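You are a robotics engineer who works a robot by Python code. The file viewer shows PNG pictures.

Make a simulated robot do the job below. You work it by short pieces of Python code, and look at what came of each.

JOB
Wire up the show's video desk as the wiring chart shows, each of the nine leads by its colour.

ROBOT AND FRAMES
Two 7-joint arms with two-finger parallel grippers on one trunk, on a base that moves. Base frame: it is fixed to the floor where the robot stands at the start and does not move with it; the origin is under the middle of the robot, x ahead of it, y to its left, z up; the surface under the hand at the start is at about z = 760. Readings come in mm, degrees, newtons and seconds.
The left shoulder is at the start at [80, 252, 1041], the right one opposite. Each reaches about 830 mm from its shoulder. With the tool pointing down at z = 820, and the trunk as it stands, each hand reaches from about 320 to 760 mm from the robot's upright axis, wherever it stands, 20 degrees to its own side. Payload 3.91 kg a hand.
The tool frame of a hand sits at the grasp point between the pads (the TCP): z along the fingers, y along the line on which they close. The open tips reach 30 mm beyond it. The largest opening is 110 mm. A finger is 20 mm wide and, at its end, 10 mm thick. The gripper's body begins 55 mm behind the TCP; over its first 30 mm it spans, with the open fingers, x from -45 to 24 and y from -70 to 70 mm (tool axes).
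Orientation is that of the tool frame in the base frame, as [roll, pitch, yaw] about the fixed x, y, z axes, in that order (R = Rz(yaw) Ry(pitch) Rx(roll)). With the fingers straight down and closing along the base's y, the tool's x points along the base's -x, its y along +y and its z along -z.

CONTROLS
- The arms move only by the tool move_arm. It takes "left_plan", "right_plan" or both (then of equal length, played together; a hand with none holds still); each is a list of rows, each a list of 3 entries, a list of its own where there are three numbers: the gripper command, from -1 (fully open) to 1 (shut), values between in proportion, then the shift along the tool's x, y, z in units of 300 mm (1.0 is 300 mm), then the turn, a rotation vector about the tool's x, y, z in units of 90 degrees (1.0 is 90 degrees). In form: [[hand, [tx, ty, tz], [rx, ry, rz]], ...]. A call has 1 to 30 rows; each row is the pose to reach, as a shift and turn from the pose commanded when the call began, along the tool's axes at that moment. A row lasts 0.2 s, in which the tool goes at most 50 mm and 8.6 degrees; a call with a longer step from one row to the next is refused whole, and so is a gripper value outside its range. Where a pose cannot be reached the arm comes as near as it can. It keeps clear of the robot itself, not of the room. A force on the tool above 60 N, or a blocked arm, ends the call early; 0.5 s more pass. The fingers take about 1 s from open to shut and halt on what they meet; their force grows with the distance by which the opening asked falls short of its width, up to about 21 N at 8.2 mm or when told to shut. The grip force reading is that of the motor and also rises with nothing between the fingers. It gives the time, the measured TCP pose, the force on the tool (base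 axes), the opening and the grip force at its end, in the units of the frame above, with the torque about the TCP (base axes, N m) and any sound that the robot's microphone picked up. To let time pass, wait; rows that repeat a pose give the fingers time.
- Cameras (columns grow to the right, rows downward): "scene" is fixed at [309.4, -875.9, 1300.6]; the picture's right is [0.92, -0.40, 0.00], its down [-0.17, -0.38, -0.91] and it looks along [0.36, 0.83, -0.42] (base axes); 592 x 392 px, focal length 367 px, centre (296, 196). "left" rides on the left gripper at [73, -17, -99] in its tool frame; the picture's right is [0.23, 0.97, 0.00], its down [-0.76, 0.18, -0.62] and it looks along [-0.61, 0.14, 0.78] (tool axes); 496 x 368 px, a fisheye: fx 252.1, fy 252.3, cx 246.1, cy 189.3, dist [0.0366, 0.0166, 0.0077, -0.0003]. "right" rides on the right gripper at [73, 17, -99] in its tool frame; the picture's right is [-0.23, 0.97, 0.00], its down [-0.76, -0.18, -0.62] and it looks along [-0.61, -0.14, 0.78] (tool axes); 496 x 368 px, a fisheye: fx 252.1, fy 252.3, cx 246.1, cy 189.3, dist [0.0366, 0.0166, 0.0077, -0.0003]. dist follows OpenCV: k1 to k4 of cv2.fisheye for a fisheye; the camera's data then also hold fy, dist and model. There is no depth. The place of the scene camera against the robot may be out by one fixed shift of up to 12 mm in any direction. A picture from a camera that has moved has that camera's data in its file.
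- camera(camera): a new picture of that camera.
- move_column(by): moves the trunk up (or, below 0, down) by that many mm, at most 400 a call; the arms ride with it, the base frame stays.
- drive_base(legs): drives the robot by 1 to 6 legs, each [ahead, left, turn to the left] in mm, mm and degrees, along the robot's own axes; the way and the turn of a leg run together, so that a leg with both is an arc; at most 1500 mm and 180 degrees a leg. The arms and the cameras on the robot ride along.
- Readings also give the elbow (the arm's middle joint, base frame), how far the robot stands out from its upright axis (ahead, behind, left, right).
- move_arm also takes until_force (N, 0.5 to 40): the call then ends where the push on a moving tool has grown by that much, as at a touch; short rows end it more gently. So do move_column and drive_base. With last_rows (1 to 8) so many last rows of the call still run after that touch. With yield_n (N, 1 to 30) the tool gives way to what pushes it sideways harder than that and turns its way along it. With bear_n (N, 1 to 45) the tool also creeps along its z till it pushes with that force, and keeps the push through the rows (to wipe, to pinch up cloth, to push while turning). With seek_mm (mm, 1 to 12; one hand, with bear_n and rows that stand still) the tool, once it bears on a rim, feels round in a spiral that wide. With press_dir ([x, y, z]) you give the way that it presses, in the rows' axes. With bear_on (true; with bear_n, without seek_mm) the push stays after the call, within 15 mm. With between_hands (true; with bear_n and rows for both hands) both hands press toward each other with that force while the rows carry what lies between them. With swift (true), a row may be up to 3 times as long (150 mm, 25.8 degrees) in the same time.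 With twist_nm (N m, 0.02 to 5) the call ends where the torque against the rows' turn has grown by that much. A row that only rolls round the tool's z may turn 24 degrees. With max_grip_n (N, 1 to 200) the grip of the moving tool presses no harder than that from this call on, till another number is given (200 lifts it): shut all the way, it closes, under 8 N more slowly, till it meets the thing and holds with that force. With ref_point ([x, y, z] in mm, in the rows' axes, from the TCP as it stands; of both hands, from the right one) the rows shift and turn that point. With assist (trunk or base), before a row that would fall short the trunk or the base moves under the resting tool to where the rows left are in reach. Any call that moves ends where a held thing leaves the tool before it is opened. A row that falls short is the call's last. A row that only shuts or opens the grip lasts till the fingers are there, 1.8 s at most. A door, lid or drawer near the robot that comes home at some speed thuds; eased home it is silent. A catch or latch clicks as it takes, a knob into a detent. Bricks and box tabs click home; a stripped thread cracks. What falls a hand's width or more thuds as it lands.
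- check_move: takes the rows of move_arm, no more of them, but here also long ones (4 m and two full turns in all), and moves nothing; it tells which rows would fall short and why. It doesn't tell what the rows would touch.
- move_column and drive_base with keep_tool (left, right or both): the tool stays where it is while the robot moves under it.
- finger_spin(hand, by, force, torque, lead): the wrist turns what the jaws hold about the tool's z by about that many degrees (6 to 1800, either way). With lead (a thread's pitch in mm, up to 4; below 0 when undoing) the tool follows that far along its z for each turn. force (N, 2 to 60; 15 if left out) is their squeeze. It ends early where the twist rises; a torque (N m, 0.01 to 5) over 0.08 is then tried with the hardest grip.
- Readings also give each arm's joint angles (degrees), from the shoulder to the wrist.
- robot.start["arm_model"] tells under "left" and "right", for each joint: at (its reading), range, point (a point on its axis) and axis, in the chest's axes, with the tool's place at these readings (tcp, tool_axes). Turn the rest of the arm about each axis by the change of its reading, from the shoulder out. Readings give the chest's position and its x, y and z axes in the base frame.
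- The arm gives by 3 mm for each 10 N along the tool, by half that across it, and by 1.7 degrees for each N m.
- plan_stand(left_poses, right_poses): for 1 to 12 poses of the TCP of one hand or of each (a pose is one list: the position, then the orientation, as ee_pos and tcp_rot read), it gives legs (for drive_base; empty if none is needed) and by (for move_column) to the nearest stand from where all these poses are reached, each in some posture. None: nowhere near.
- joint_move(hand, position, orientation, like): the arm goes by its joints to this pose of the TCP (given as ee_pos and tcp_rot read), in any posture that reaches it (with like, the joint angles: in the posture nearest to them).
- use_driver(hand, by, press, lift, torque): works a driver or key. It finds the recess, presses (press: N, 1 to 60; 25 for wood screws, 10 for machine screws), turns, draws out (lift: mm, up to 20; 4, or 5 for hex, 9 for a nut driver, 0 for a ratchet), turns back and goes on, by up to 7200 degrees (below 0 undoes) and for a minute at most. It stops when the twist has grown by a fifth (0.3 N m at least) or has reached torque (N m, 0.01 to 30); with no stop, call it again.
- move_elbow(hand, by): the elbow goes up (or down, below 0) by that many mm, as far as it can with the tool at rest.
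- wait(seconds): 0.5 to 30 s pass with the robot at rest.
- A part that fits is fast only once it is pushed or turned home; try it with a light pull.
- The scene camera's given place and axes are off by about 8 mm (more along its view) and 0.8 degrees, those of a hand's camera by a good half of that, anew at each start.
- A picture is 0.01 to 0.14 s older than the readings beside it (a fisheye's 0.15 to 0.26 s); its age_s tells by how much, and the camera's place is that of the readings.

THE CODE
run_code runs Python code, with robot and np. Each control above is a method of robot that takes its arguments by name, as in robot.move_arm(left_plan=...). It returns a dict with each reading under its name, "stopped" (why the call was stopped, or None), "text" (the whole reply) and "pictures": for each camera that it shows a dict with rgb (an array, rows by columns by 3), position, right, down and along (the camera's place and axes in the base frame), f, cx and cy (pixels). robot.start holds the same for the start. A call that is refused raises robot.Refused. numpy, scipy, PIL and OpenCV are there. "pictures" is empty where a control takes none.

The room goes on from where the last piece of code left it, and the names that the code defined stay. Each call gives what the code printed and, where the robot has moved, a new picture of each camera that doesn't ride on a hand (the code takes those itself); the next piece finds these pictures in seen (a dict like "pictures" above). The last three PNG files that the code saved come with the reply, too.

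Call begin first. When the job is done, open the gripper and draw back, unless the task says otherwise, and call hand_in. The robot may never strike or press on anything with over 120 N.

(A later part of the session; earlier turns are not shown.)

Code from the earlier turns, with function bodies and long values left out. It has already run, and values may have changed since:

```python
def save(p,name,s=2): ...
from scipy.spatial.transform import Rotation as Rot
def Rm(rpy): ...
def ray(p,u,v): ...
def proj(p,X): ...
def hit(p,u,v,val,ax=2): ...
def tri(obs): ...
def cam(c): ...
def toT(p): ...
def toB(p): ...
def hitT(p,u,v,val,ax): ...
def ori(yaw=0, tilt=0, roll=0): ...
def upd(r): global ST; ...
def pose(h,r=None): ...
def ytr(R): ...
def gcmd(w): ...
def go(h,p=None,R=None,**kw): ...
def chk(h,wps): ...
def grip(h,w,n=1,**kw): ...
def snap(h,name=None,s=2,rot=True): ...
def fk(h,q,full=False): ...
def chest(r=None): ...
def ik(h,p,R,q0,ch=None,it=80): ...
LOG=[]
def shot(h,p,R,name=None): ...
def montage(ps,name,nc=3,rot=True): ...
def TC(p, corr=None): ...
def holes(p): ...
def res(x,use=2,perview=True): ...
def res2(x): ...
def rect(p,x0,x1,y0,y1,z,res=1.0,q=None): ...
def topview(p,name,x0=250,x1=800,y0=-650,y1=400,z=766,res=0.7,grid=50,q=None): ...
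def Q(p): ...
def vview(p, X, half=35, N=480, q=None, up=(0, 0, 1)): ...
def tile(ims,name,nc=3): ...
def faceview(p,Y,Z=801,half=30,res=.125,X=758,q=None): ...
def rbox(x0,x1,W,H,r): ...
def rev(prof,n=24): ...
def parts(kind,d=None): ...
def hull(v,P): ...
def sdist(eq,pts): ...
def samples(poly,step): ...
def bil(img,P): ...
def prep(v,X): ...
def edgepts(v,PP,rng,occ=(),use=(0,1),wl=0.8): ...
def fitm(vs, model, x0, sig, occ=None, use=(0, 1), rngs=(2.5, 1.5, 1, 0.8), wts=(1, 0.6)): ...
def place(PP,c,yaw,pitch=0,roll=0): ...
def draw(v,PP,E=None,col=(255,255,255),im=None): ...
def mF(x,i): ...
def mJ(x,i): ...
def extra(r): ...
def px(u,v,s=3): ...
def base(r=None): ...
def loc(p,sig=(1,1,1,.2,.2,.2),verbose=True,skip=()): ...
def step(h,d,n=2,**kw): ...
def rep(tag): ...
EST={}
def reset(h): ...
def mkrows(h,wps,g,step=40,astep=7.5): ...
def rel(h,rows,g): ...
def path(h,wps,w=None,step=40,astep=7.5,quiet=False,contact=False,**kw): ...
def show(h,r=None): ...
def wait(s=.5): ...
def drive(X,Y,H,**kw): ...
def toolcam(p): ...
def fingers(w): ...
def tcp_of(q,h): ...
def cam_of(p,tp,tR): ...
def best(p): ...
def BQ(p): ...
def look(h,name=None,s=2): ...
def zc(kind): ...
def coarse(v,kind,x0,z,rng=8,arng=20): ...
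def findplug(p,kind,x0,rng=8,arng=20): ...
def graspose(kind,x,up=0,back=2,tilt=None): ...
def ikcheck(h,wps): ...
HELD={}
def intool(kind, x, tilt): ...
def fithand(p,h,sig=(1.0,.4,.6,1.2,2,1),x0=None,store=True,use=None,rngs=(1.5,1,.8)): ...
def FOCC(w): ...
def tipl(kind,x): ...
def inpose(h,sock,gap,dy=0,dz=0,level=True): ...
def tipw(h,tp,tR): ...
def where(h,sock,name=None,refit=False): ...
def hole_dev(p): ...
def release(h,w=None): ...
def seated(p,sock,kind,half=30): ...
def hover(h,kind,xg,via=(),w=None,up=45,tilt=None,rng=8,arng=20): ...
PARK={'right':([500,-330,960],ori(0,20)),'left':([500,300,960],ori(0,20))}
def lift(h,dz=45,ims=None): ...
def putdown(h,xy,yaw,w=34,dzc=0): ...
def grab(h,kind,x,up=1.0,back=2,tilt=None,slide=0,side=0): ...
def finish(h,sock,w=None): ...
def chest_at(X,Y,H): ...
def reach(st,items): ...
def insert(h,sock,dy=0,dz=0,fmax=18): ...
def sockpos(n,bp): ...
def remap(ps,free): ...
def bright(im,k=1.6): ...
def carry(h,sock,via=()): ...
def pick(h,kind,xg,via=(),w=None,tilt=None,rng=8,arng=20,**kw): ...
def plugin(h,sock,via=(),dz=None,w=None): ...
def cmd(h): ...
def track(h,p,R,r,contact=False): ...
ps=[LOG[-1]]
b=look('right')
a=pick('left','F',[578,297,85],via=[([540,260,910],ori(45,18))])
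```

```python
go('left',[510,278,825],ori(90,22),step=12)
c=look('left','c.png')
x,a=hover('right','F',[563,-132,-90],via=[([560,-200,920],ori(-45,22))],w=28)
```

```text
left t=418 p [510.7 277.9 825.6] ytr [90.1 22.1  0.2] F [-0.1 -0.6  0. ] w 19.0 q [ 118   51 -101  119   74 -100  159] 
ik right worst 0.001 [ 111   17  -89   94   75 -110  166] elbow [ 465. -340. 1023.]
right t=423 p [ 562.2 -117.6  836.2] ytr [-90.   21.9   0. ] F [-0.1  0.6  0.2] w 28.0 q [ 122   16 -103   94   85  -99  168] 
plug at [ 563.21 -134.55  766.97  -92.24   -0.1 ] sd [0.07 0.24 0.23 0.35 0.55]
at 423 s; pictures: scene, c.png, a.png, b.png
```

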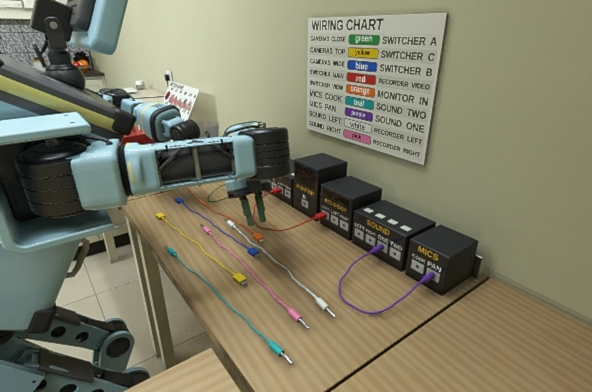

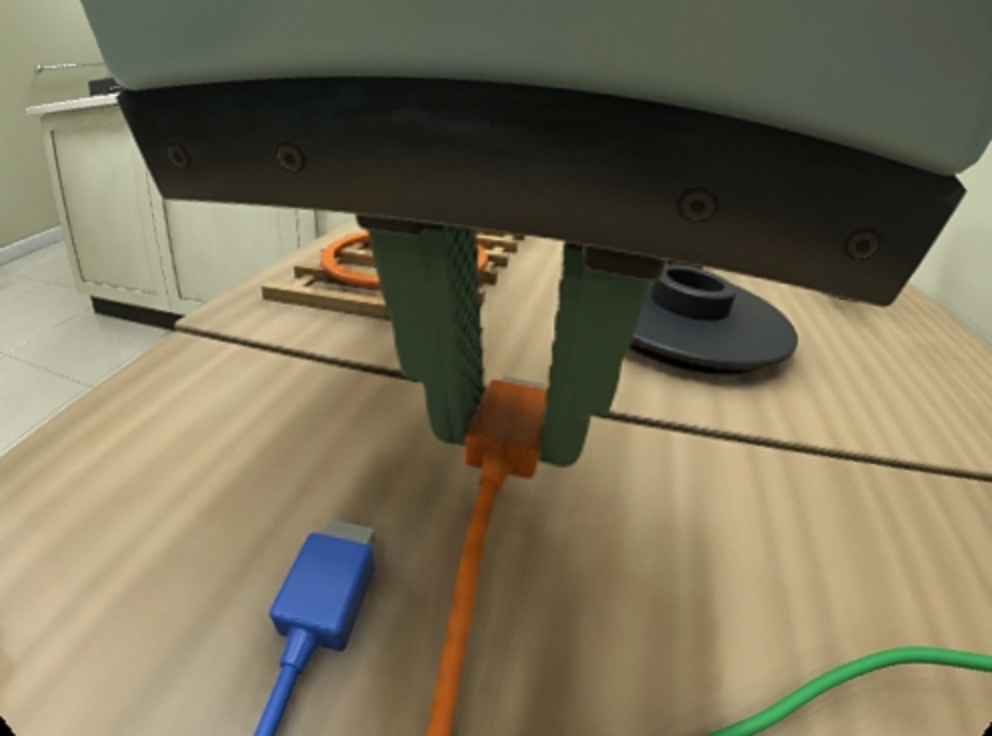

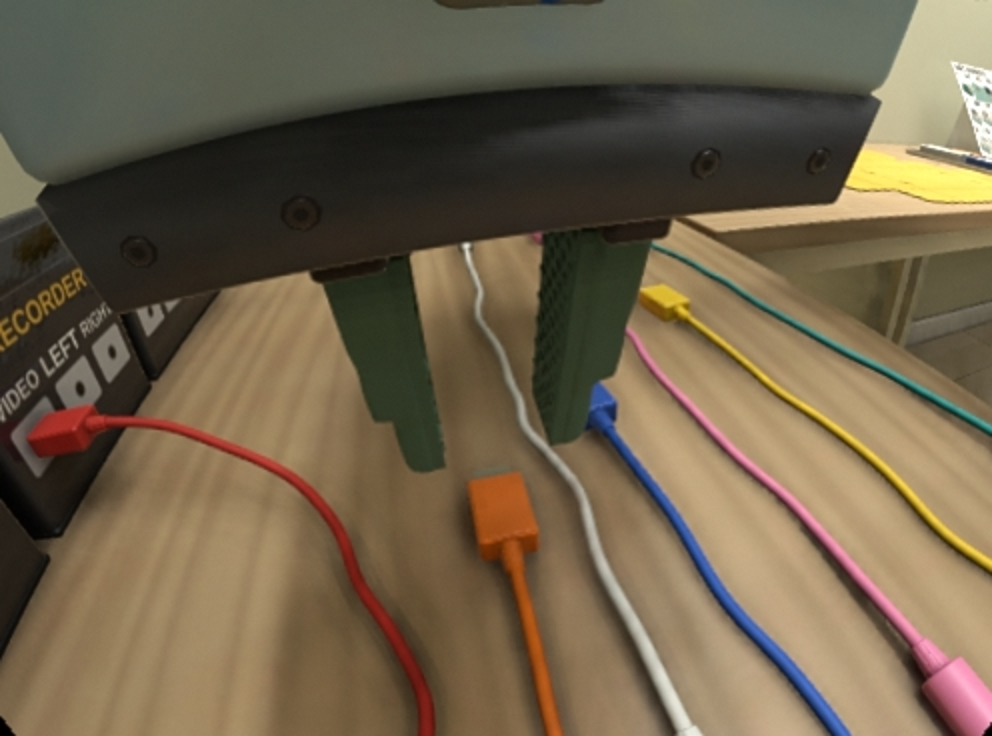

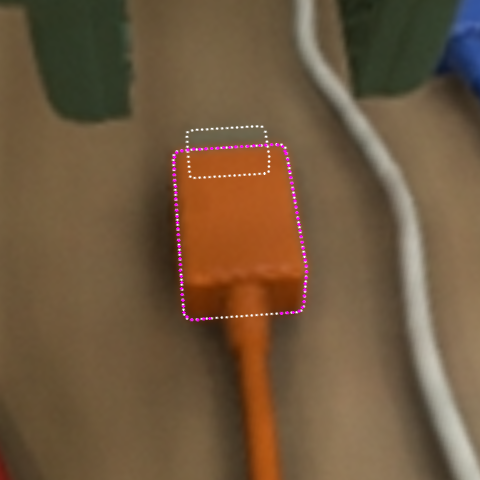

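```python
ims=grab('right','F',x)
if ims: a=lift('right',45,ims)
```

```text
right t=425 p [ 563.8 -119.5  792.6] ytr [-92.3  21.9  -0. ] F [-0.4  0.5  0.8] w 28.0 q [ 117   15 -105   91   82  -96  169] 
plug at [ 563.05 -132.56  767.02  -91.74   -0.58] sd [0.09 0.32 0.22 0.41 0.47]
right t=426 p [ 563.7 -119.4  792.7] ytr [-92.3  21.9  -0. ] F [0.  0.2 0.3] w 19.1 q [ 117   15 -105   91   82  -96  169] 
predicted in hand [ 12.87  -0.64 -26.11]
in hand [ 13.04   0.27 -26.17   0.16  -0.21  -0.08] sd [0.55 0.16 0.44 0.68 0.78 0.83] tip [ 37.09   0.34 -26.26]
right t=428 p [ 563.9 -121.   838.6] ytr [-92.3  21.9  -0. ] F [-0.3  0.4 -0.7] w 19.1 q [ 122   16 -103   93   86  -99  169] 
in hand [ 13.11   0.32 -26.2    0.18  -0.54  -0.11] sd [0.55 0.15 0.43 0.64 0.74 0.82] tip [ 37.16   0.4  -26.43]
at 429 s; pictures: scene, a.png, b.png
```

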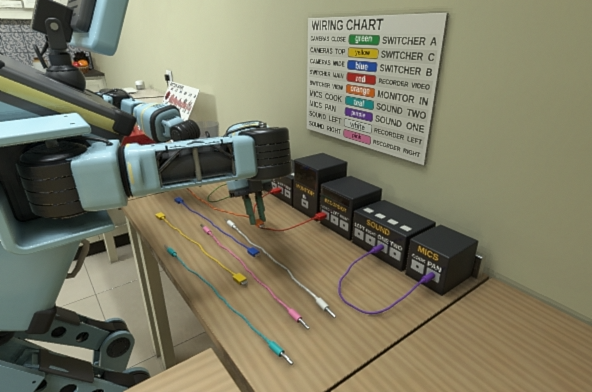

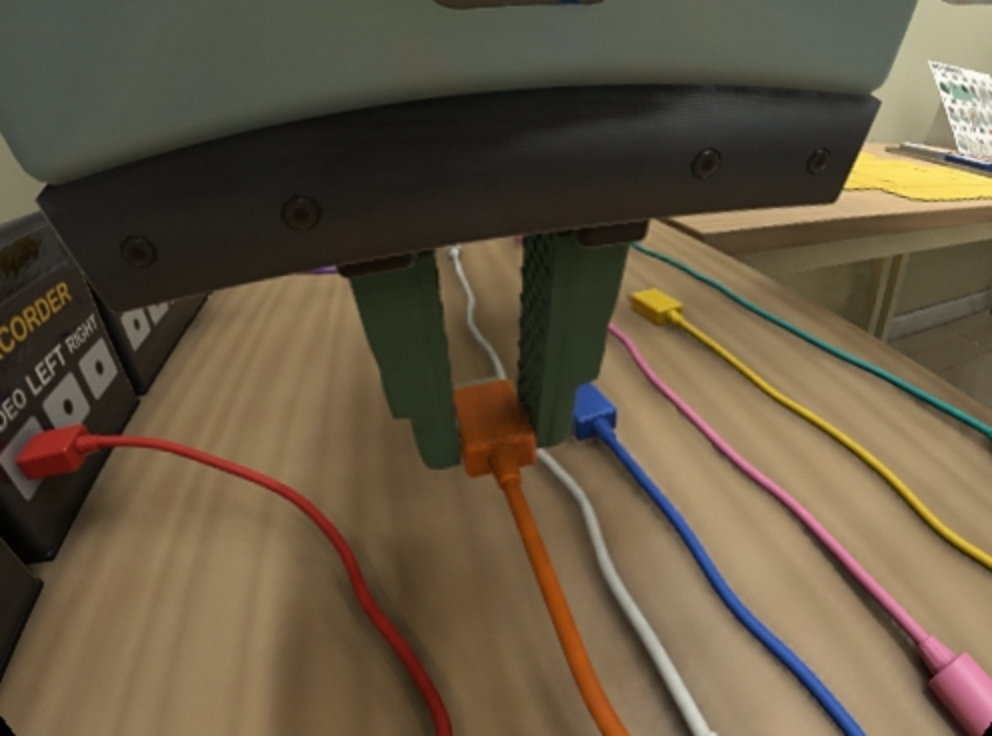

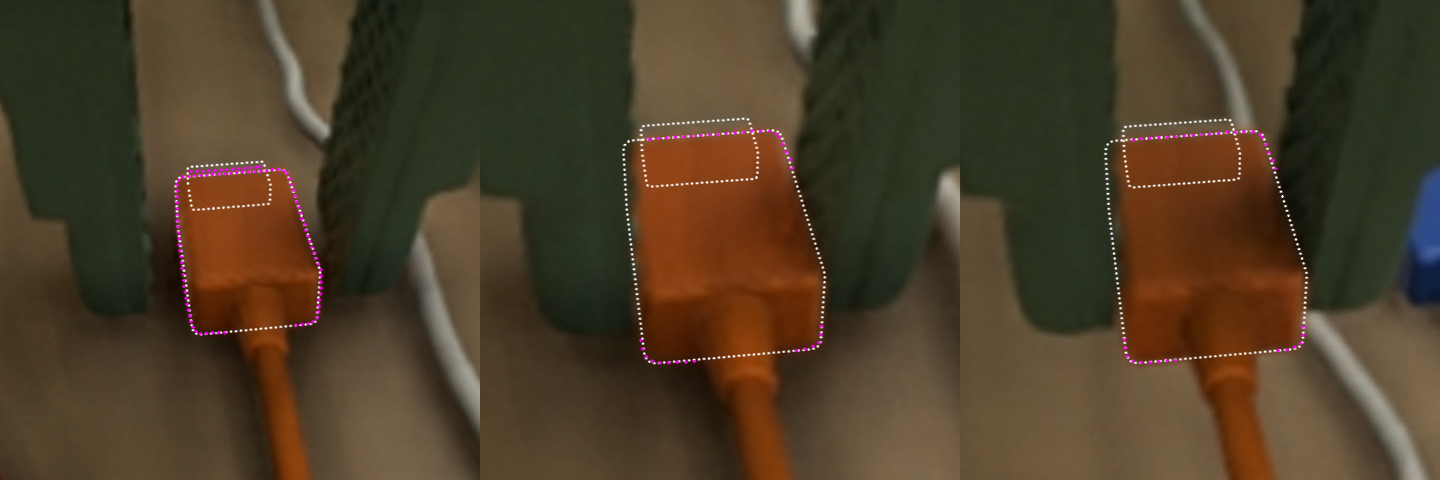

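```python
go('left',[540,225,860],ori(70,22),step=15)
go('right',[600,-112,850],ori(-50,22),step=20,astep=6)
go('left',[560,190,865],ori(55,22),step=15)
plugin('right','IN',via=[([650,-98,848],ori(-15,22))],dz=0)
```

```text
left t=430 p [540.2 224.8 862.5] ytr [70.2 22.2  0.1] F [-0.3  0.2 -0.9] w 19.0 q [ 123   44 -100  118   74 -100  144] 
right t=432 p [ 599.4 -112.6  850.6] ytr [-49.9  22.   -0.2] F [-0.6  0.5 -0.4] w 19.1 q [ 125   18 -104   98   75  -91  130] 
left t=433 p [561.1 189.3 864.2] ytr [54.9 22.1 -0.2] F [-0.1  0.   0. ] w 19.0 q [123  39 -99 116  71 -97 132] 
ik right worst 0.000 [ 122   17 -105   81   71  -66   71] elbow [ 468. -342. 1080.]
right t=435 p [699.7 -89.2 826.7] ytr [-0.5 22.2  0. ] F [0.2 0.2 0.1] w 19.1 q [ 122   17 -106   81   72  -66   71] 
in hand [ 13.17   0.4  -26.15   0.09   0.24  -0.08] sd [0.44 0.14 0.35 0.6  0.69 0.81] tip [ 37.22   0.44 -26.05]
loc ['VIEW', 'RLEFT', 'RRIGHT', 'SLEFT', 'SRIGHT'] rms 0.03 dcam [-0.14  0.66 -0.1  -0.11 -0.11 -0.06] tool true-read [ 0.25 -0.51  0.77]
tip-socket seen [-3.54 -0.57  0.53] read [-3.    0.4   1.09] cmd [-3.67  0.11  0.27] F [ 0.1 -0.2 -0.7] w 19.1
tip-socket seen [1.34 0.05 0.04] read [1.45 0.68 0.05] cmd [2.   0.48 0.28] F [-0.8 -0.1 -1.2] w 19.1
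tip-socket seen [ 2.9  -0.05  0.01] read [ 2.72  0.49 -0.25] cmd [4.   0.48 0.28] F [-4.1  0.1 -0.5] w 19.1
tip-socket seen [4.18 0.07 0.  ] read [4.5  0.23 0.67] cmd [6.   0.48 0.28] F [-6.9 -0.6  0.1] w 19.1
tip-socket seen [5.09 0.16 0.01] read [ 5.12  0.92 -0.67] cmd [8.   0.48 0.28] F [-9.8 -2.1  0.8] w 19.1
tip-socket seen [5.61 0.16 0.02] read [5.68 1.09 0.09] cmd [10.    0.48  0.28] F [-11.9  -1.8  -0.3] w 19.1
   >> heard: snap
tip-socket seen [ 8.63  0.24 -0.09] read [8.14 1.39 0.57] cmd [12.    0.48  0.28] F [-8.9 -1.9  0.6] w 19.1
tip-socket seen [ 9.87  0.24 -0.1 ] read [ 9.42  1.09 -0.61] cmd [14.    0.48  0.28] F [-10.2  -1.5  -1. ] w 19.1
tip-socket seen [ 9.89  0.24 -0.14] read [10.14  0.24 -0.2 ] cmd [16.    0.48  0.28] F [-13.9  -1.5  -0.8] w 19.1
tip-socket seen [10.75  0.55 -0.15] read [10.41  1.   -0.16] cmd [18.    0.48  0.28] F [-16.4  -2.5  -0.8] w 19.1
tip-socket seen [10.78  0.54 -0.23] read [11.    0.97  0.17] cmd [20.    0.48  0.28] F [-22.3  -2.3  -0.3] w 19.1
in hand [ 12.79   0.53 -26.16   0.24   1.18  -0.02] sd [0.55 0.16 0.44 0.66 0.79 0.83] tip [ 36.84   0.63 -25.67]
tip-socket seen [10.4   0.72  0.17] read [10.61  1.17  0.55] cmd [19.61  0.67  0.67] F [-22.3  -2.5  -0.1] w 19.1
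seated
right t=450 p [731.6 -88.  827.5] ytr [ 0.1 21.4 -0.1] F [-8.1 -1.1 -1.2] w 19.1 q [ 120   14 -104   70   74  -66   62] 
right t=454 p [710.7 -88.9 879.2] ytr [ 0.1 22.1  0.3] F [-0.4  0.3 -0.8] w 28.1 q [ 124   18 -101   80   75  -71   66] 
loc ['B', 'C', 'VIEW', 'RLEFT', 'RRIGHT', 'SLEFT', 'SRIGHT'] rms 0.03 dcam [-0.7   0.79 -0.78 -0.05  0.05 -0.04] tool true-read [-0.38 -0.64  1.11]
IN gap -0.6 [ 0.56  0.04  0.01 -1.4   1.01] sd 0.4
at 455 s; pictures: scene, a.png, b.png
```

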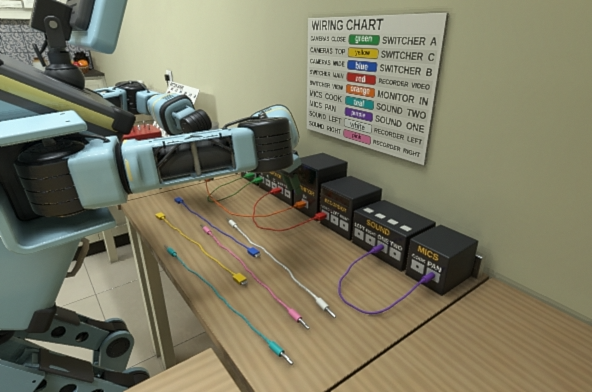

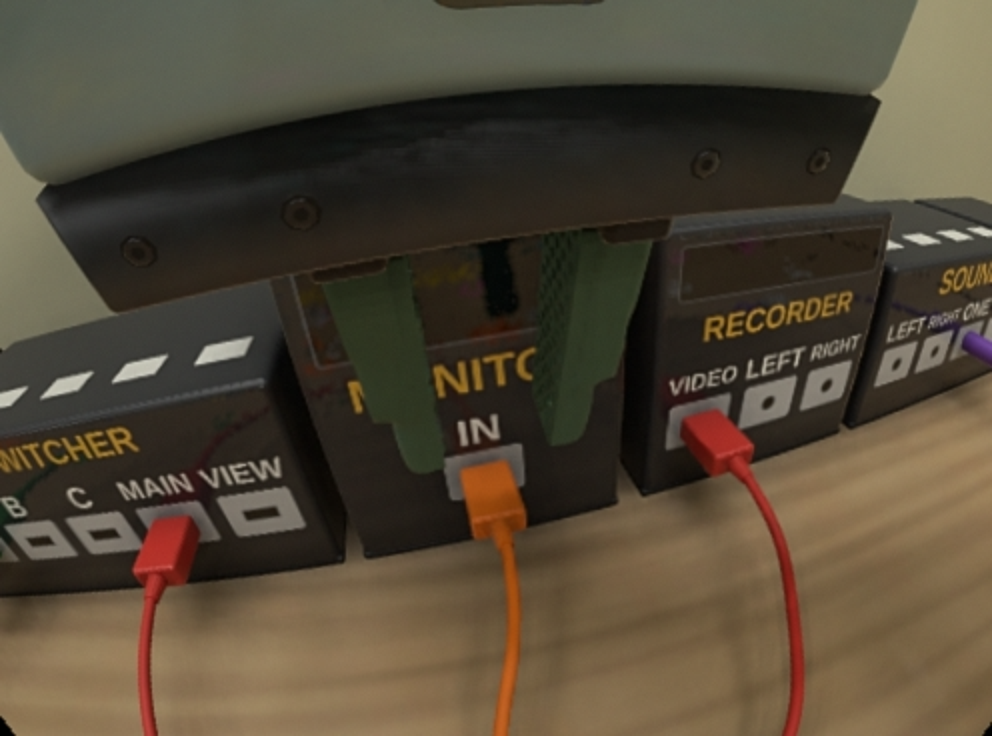

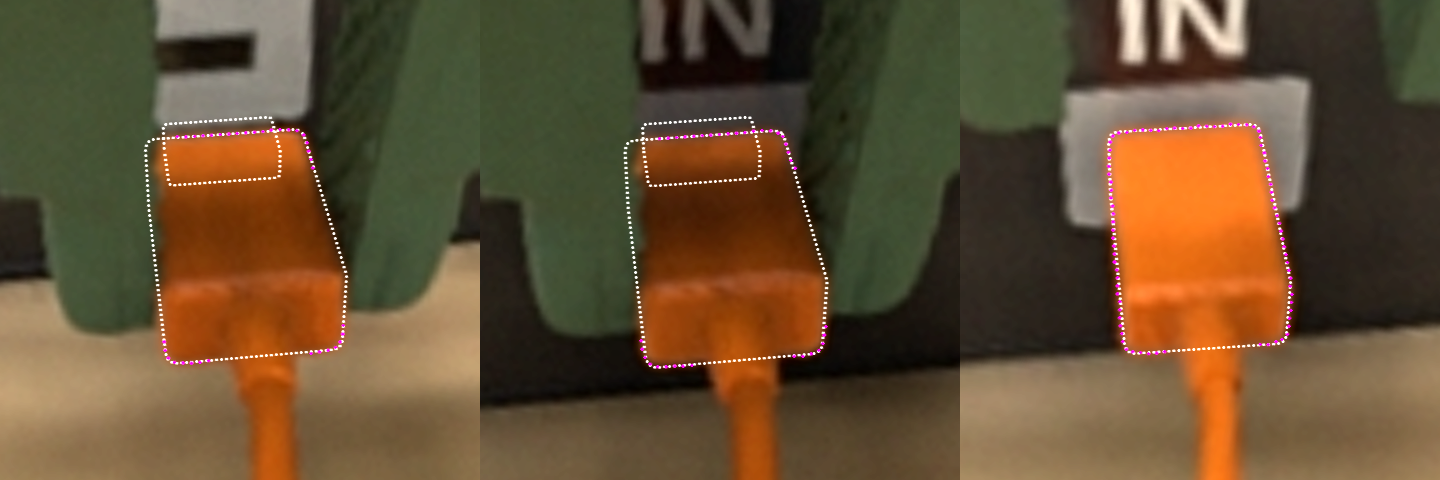

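```python
path('right',[([650,-130,920],ori(0,20)),PARK['right']])
plugin('left','VIEW',via=[([600,90,865],ori(35,22)),([660,20,858],ori(8,22))],dz=0.5)
```

```text
right t=457 p [ 500.2 -328.3  960.4] ytr [ 0.2 20.   0.2] F [ 0.5 -0.3 -0.1] w 28.1 q [136  74 -96 135  82 -83  61] 
ik left worst 0.000 [ 118   10 -100   75   69  -71   70] elbow [ 476.  265. 1063.]
left t=460 p [699.8   4.7 826.9] ytr [ 0.4 21.4 -0.1] F [-0.4 -0.3 -0.8] w 19.0 q [ 117   10 -100   74   69  -71   70] 
in hand [ 13.24   0.5  -27.43   0.07   1.03  -0.24] sd [0.43 0.15 0.34 0.65 0.69 0.79] tip [ 37.28   0.53 -27.  ]
loc ['C', 'B', 'WIDE'] rms 0.01 dcam [-0.1  -0.23  0.62  0.04 -0.1   0.03] tool true-read [ 0.43 -0.27 -0.56]
tip-socket seen [-3.89 -0.68 -0.45] read [-3.9   0.18 -0.75] cmd [-3.94  0.01  0.35] F [-0.4 -0.  -0. ] w 19.0
tip-socket seen [ 1.05  0.66 -0.93] read [ 1.5   1.36 -0.91] cmd [2.   0.43 0.35] F [-0.2 -0.1  0. ] w 19.0
tip-socket seen [ 2.47  0.16 -0.27] read [ 2.41  0.36 -0.9 ] cmd [4.   0.43 0.35] F [-2.   0.  -0.4] w 19.0
tip-socket seen [ 3.44 -0.09 -0.23] read [4.12 0.56 0.02] cmd [6.   0.43 0.35] F [-3.4  0.6  0.1] w 19.0
tip-socket seen [ 3.96 -0.1  -0.29] read [ 3.89 -0.34 -0.33] cmd [8.   0.43 0.35] F [-6.5  1.   0.4] w 19.0
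tip-socket seen [ 4.97 -0.12 -0.11] read [ 5.59  0.12 -0.05] cmd [10.    0.43  0.35] F [-8.3  2.6  0.4] w 19.0
tip-socket seen [ 6.01  0.06 -0.34] read [ 6.06  0.46 -0.42] cmd [12.    0.43  0.35] F [-11.1   2.3   0.6] w 19.0
   >> heard: snap
tip-socket seen [ 9.33  0.01 -0.23] read [9.07 0.15 0.18] cmd [14.    0.43  0.35] F [-9.8  3.   0.5] w 19.0
tip-socket seen [10.29  0.08 -0.37] read [ 9.62  1.27 -0.41] cmd [16.    0.43  0.35] F [-10.3   2.5   0. ] w 19.0
tip-socket seen [10.63  0.28 -0.57] read [10.03  1.73 -0.43] cmd [18.    0.43  0.35] F [-15.6   3.3   0.3] w 19.0
tip-socket seen [10.83  0.38 -0.8 ] read [10.55  0.97 -0.49] cmd [20.    0.43  0.35] F [-19.    3.6   1. ] w 19.0
in hand [ 12.64   0.49 -27.29  -0.13   2.36  -0.44] sd [0.55 0.18 0.45 0.75 0.8  0.81] tip [ 36.67   0.43 -26.3 ]
tip-socket seen [10.24  0.28 -0.08] read [9.96 0.91 0.23] cmd [19.4   0.33  1.06] F [-19.4   3.6   0.8] w 19.0
seated
left t=476 p [731.8   7.4 828.9] ytr [ 0.  20.5  0.6] F [-8.7  2.4 -0.2] w 19.0 q [116   6 -98  62  72 -70  61] 
left t=480 p [710.7   5.8 879.1] ytr [ 0.1 21.   0.2] F [ 0.3  0.  -0.8] w 28.1 q [120  10 -95  72  72 -76  66] 
loc ['C', 'B', 'WIDE'] rms 0.01 dcam [-0.24  0.42  0.26 -0.06 -0.1   0.03] tool true-read [ 0.58 -0.31  0.37]
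VIEW gap 0.1 [ 0.05  0.03 -0.42 -1.99 -0.98] sd 0.4
at 481 s; pictures: scene, a.png, b.png
```

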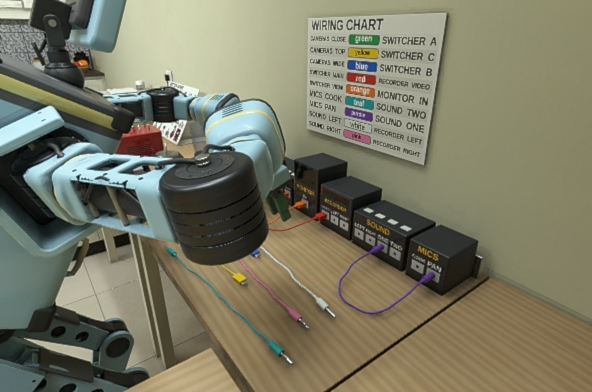

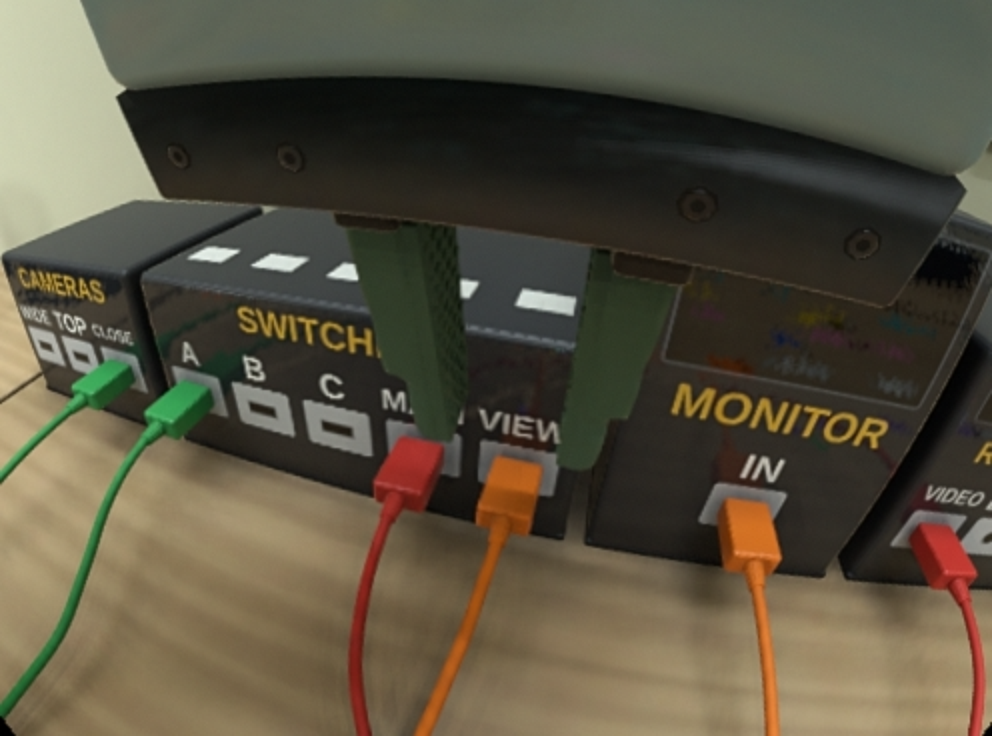

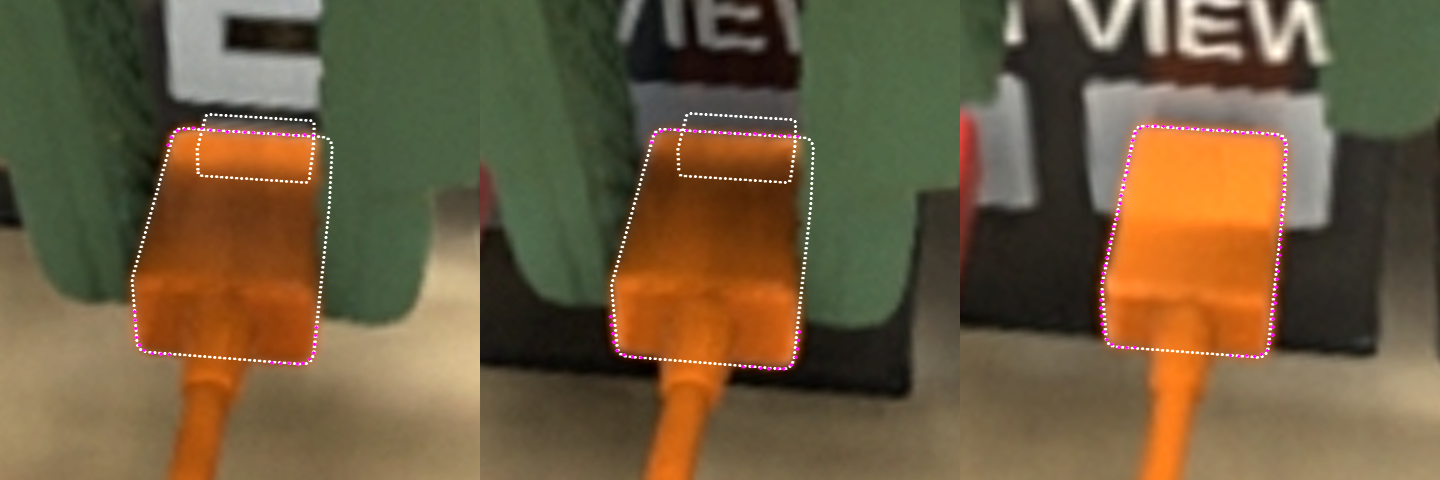

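```python
def survey(h,p,name,box,tilt=5):
    go(h,p,ori(0,tilt),w=110); a=look(h); topview(a,name,*box,res=.5,q=BQ(a)); return a
go('left',[640,30,920],ori(0,20))
a=survey('left',[430,110,960],'a.png',(330,780,-260,360),tilt=3)
go('left',*PARK['left'])
b=survey('right',[430,-250,960],'b.png',(330,780,-600,80),tilt=3)
```

```text
left t=482 p [640.8  29.9 920.4] ytr [-0.1 20.2  0.1] F [-0.4 -0.4 -1.4] w 28.1 q [125  20 -94  95  74 -83  76] 
left t=484 p [431.  108.4 960.2] ytr [-0.2  3.   0.1] F [-0.4  0.2  0. ] w 110.2 q [128  38 -85 133  98 -93  95] 
left t=486 p [501.3 300.  959.2] ytr [ 0.2 19.8  0.1] F [-0.3 -0.   0.1] w 110.2 q [123  75 -82 134  81 -87  59] 
right t=487 p [ 427.8 -248.1  960. ] ytr [-0.4  3.3 -0.1] F [-0.1  0.5  1. ] w 109.8 q [ 143   60 -100  138  101  -87   78]
at 487 s; pictures: scene, a.png, b.png
```

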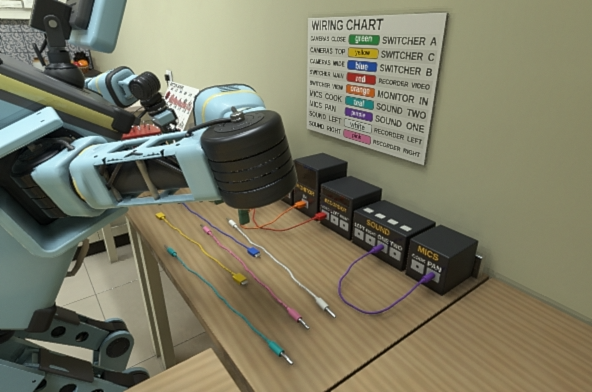

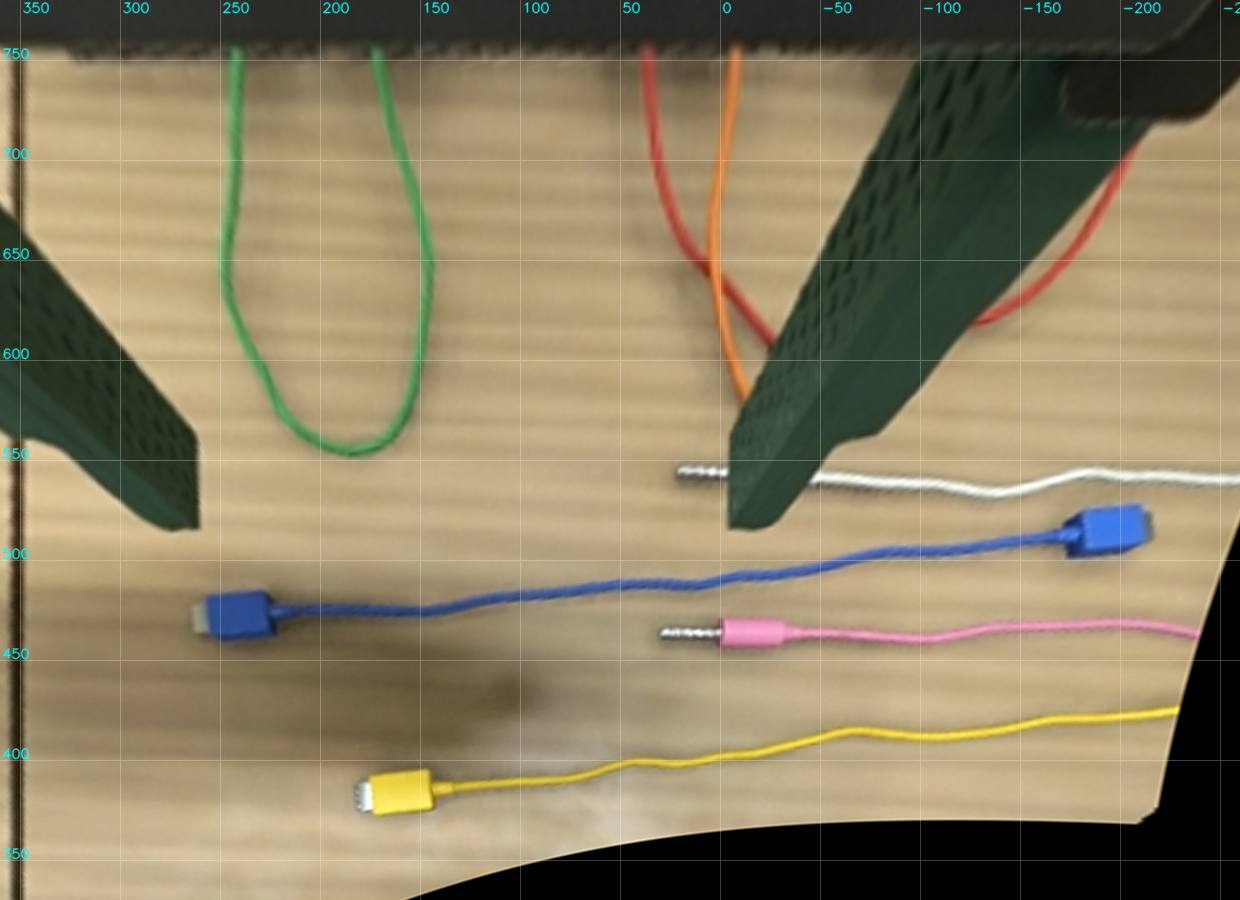

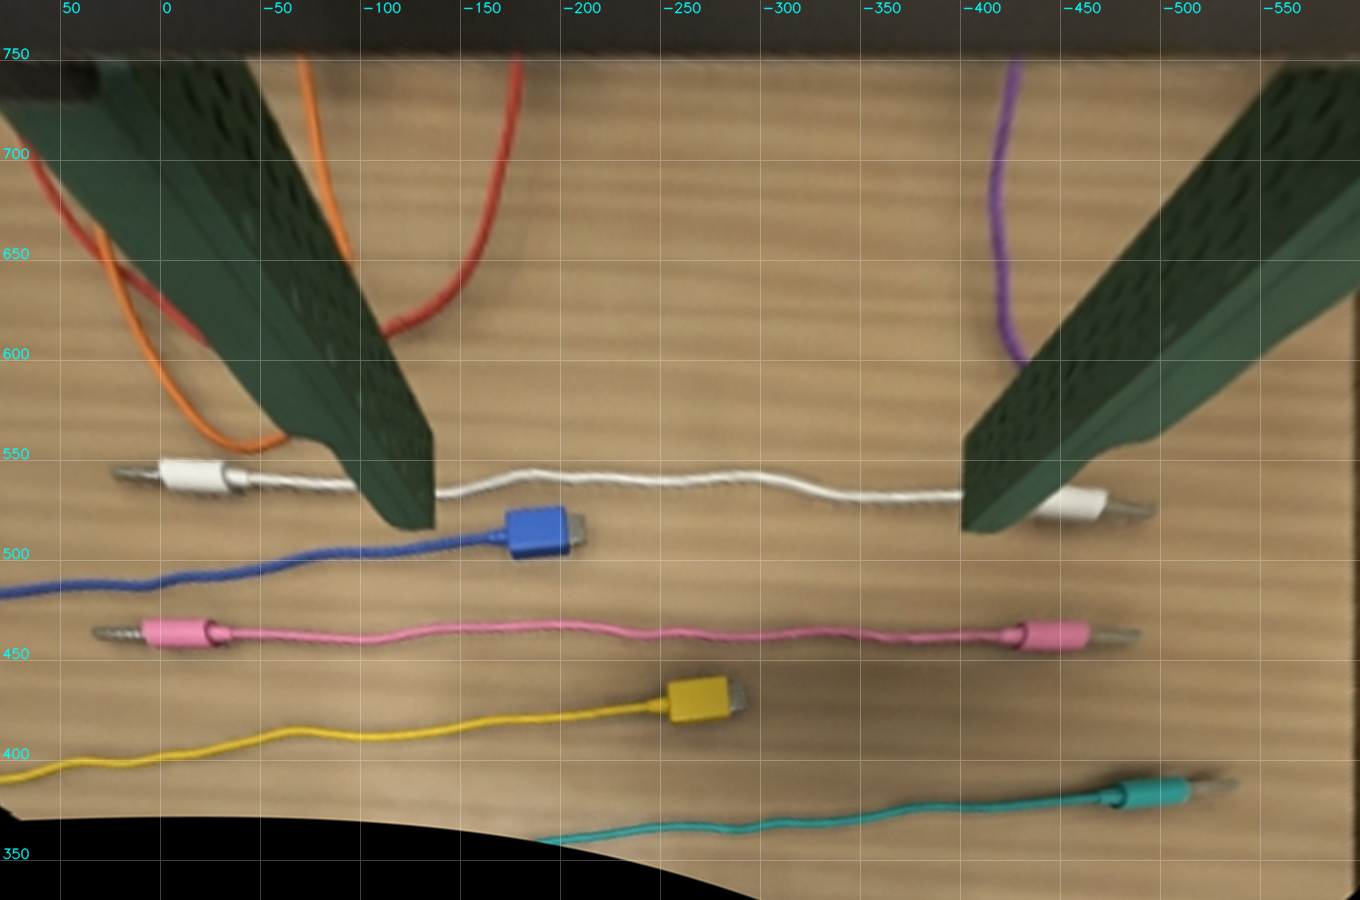

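```python
x,a=hover('right','J',[542,-19,87],via=[([500,-150,920],ori(45,15))],w=23)
topview(a,'c.png',490,620,-100,40,z=766,res=.2,grid=10,q=BQ(a));
```

```text
ik right worst 0.001 [ 120   25 -101  105   89  -59   -8] elbow [ 454. -387. 1075.]
right t=490 p [540.7 -30.8 836.4] ytr [87.1 19.8 -0.1] F [-0.3 -0.4  0. ] w 22.5 q [ 119   26 -100  105   88  -60   -8] 
plug at [539.92 -19.05 768.11  87.3   -0.01] sd [0.07 0.32 0.24 0.41 0.69]
at 491 s; pictures: scene, a.png, b.png, c.png
```

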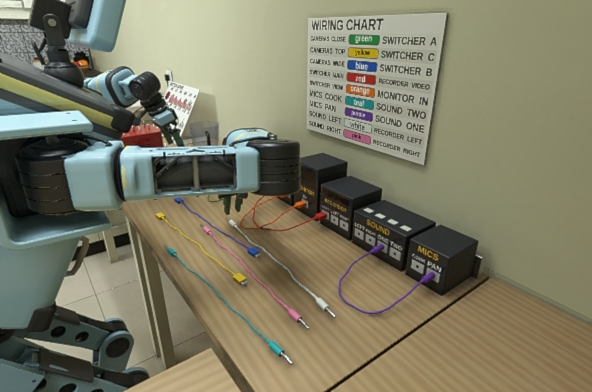

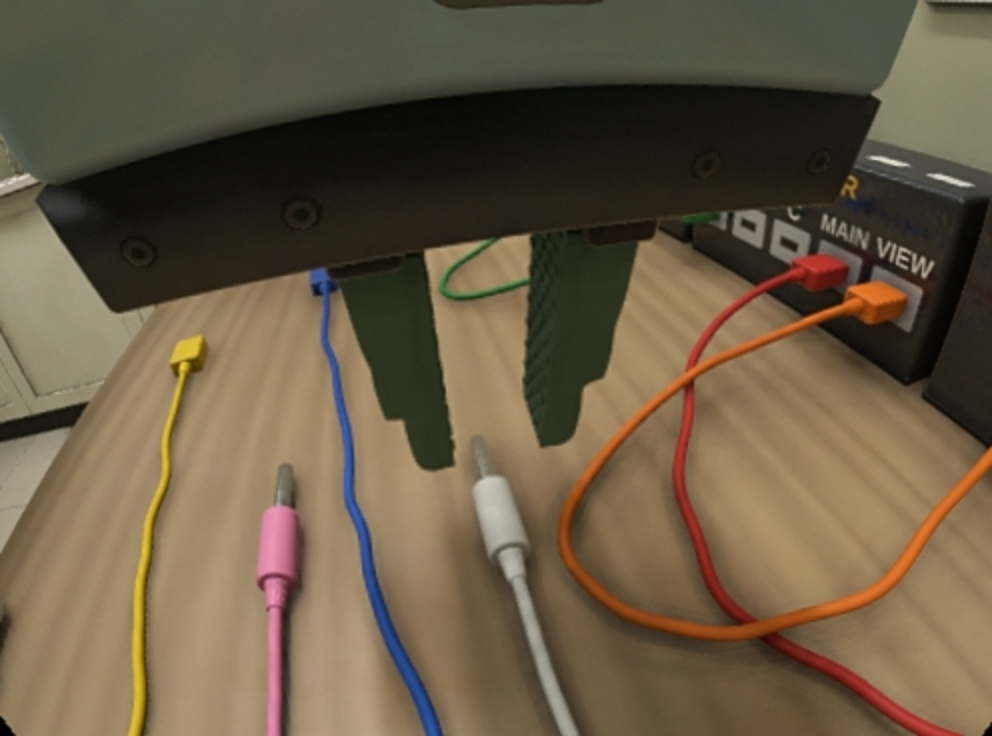

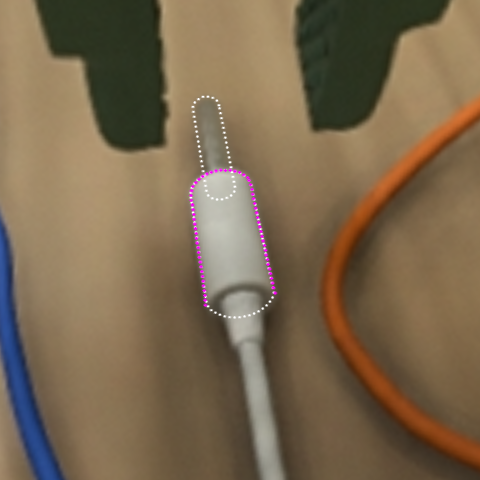

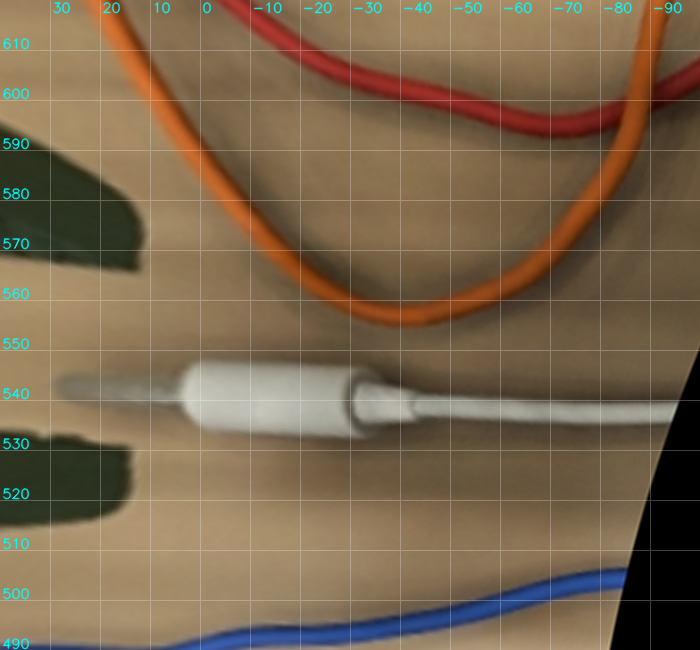

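```python
ims=grab('right','J',x,slide=13,side=1)
if ims: a=lift('right',45,ims)
```

```text
right t=493 p [539.8 -18.6 793.1] ytr [87.4 20.   0.2] F [ 0.7 -0.5 -0.6] w 22.5 q [ 115   23 -103  101   85  -57   -8] 
right t=495 p [540.8 -31.4 794.2] ytr [87.4 20.   0.1] F [-0.5 -0.7 -0.2] w 22.5 q [ 115   25 -103  103   85  -57   -9] 
plug at [540.52 -18.33 768.19  86.85   0.14] sd [0.09 0.48 0.24 0.47 0.69]
right t=496 p [540.7 -31.1 794.1] ytr [87.4 20.   0.2] F [-0.1  0.   0.1] w 12.3 q [ 115   25 -103  102   85  -57   -9] 
predicted in hand [ 12.64   0.37 -25.59]
in hand [ 12.28  -0.01 -25.58  -0.28   1.12   0.01] sd [0.67 0.25 0.47 0.95 1.66 1.  ] tip [ 56.77  -0.23 -24.71]
right t=498 p [539.6 -31.8 839.6] ytr [87.4 19.9  0.3] F [-0.6 -0.5  0.1] w 12.3 q [ 119   26 -100  105   89  -60   -9] 
in hand [ 12.06   0.22 -25.6   -0.57   2.13   0.02] sd [0.58 0.19 0.47 0.77 1.23 1.  ] tip [ 56.52  -0.22 -23.94]
at 498 s; pictures: scene, a.png, b.png
```

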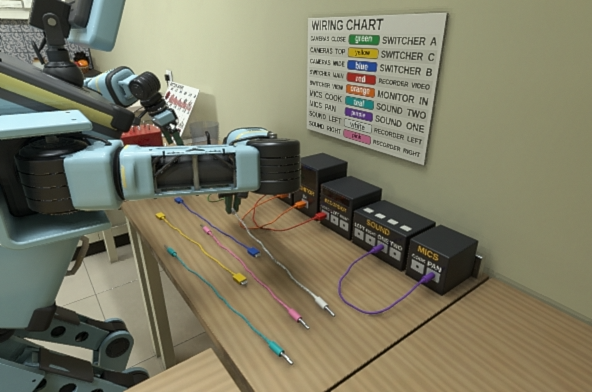

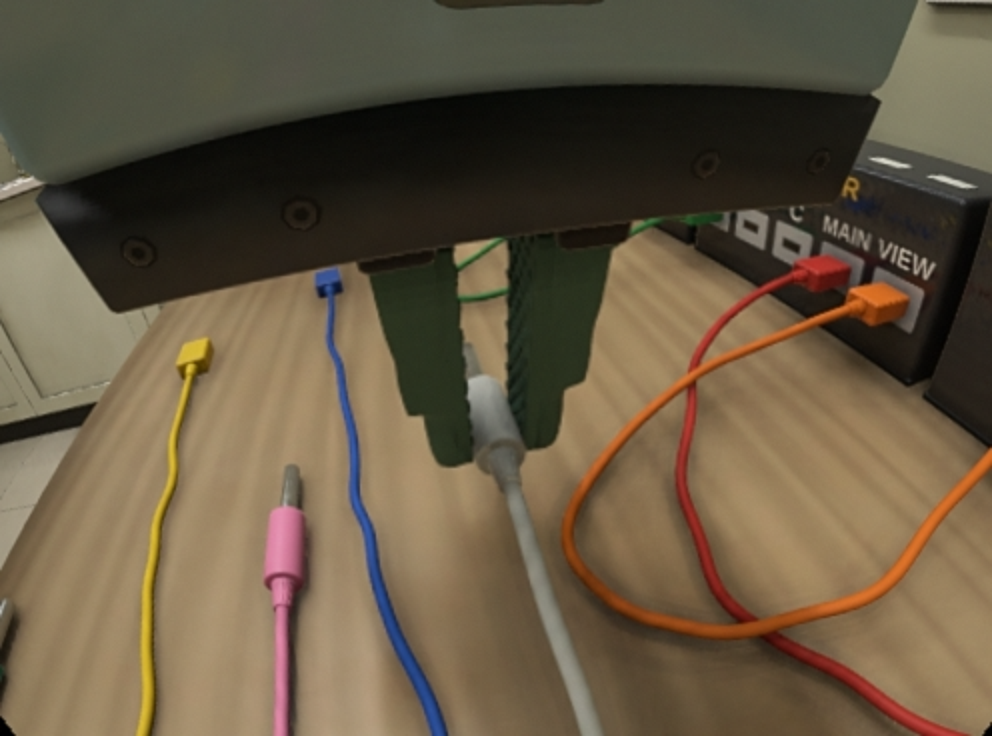

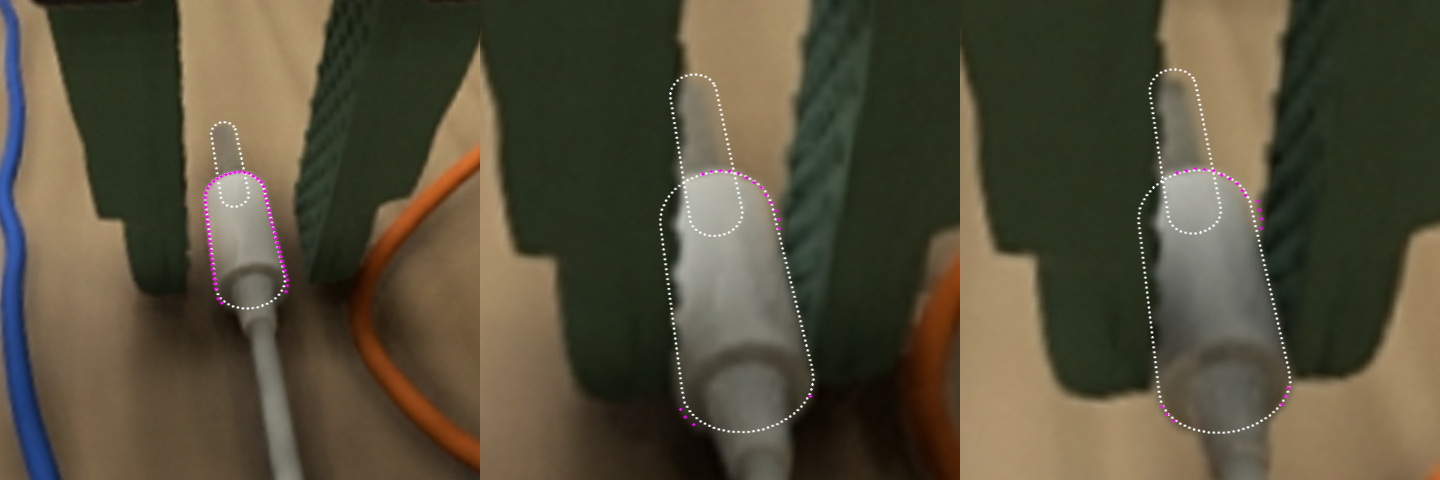

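```python
HELD['right']['x']=np.array([12.3,.4,-25.7,0,.2,0])
a=carry('right','RLEFT',via=[([570,-120,860],ori(62,20)),([625,-205,855],ori(22,20))]); tile([a['im']],'b.png',1)
```

```text
ik right worst 0.000 [ 120   40 -104   96   70  -66   63] elbow [ 416. -460. 1080.]
right t=502 p [ 667.2 -226.5  827.8] ytr [-0.1 19.9  0.1] F [ 0.1  0.4 -0.3] w 12.3 q [ 121   40 -104   97   70  -66   63] 
in hand [ 12.13   0.29 -25.53   0.16   1.33  -0.02] sd [0.5  0.2  0.37 0.52 1.11 1.  ] tip [ 56.61   0.41 -24.49]
loc ['SLEFT', 'SRIGHT', 'TWO', 'COOK'] rms 0.01 dcam [-0.45  0.45 -0.1  -0.06 -0.02  0.01] tool true-read [ 0.1  -0.56  0.5 ]
at 502 s; pictures: scene, a.png, b.png
```

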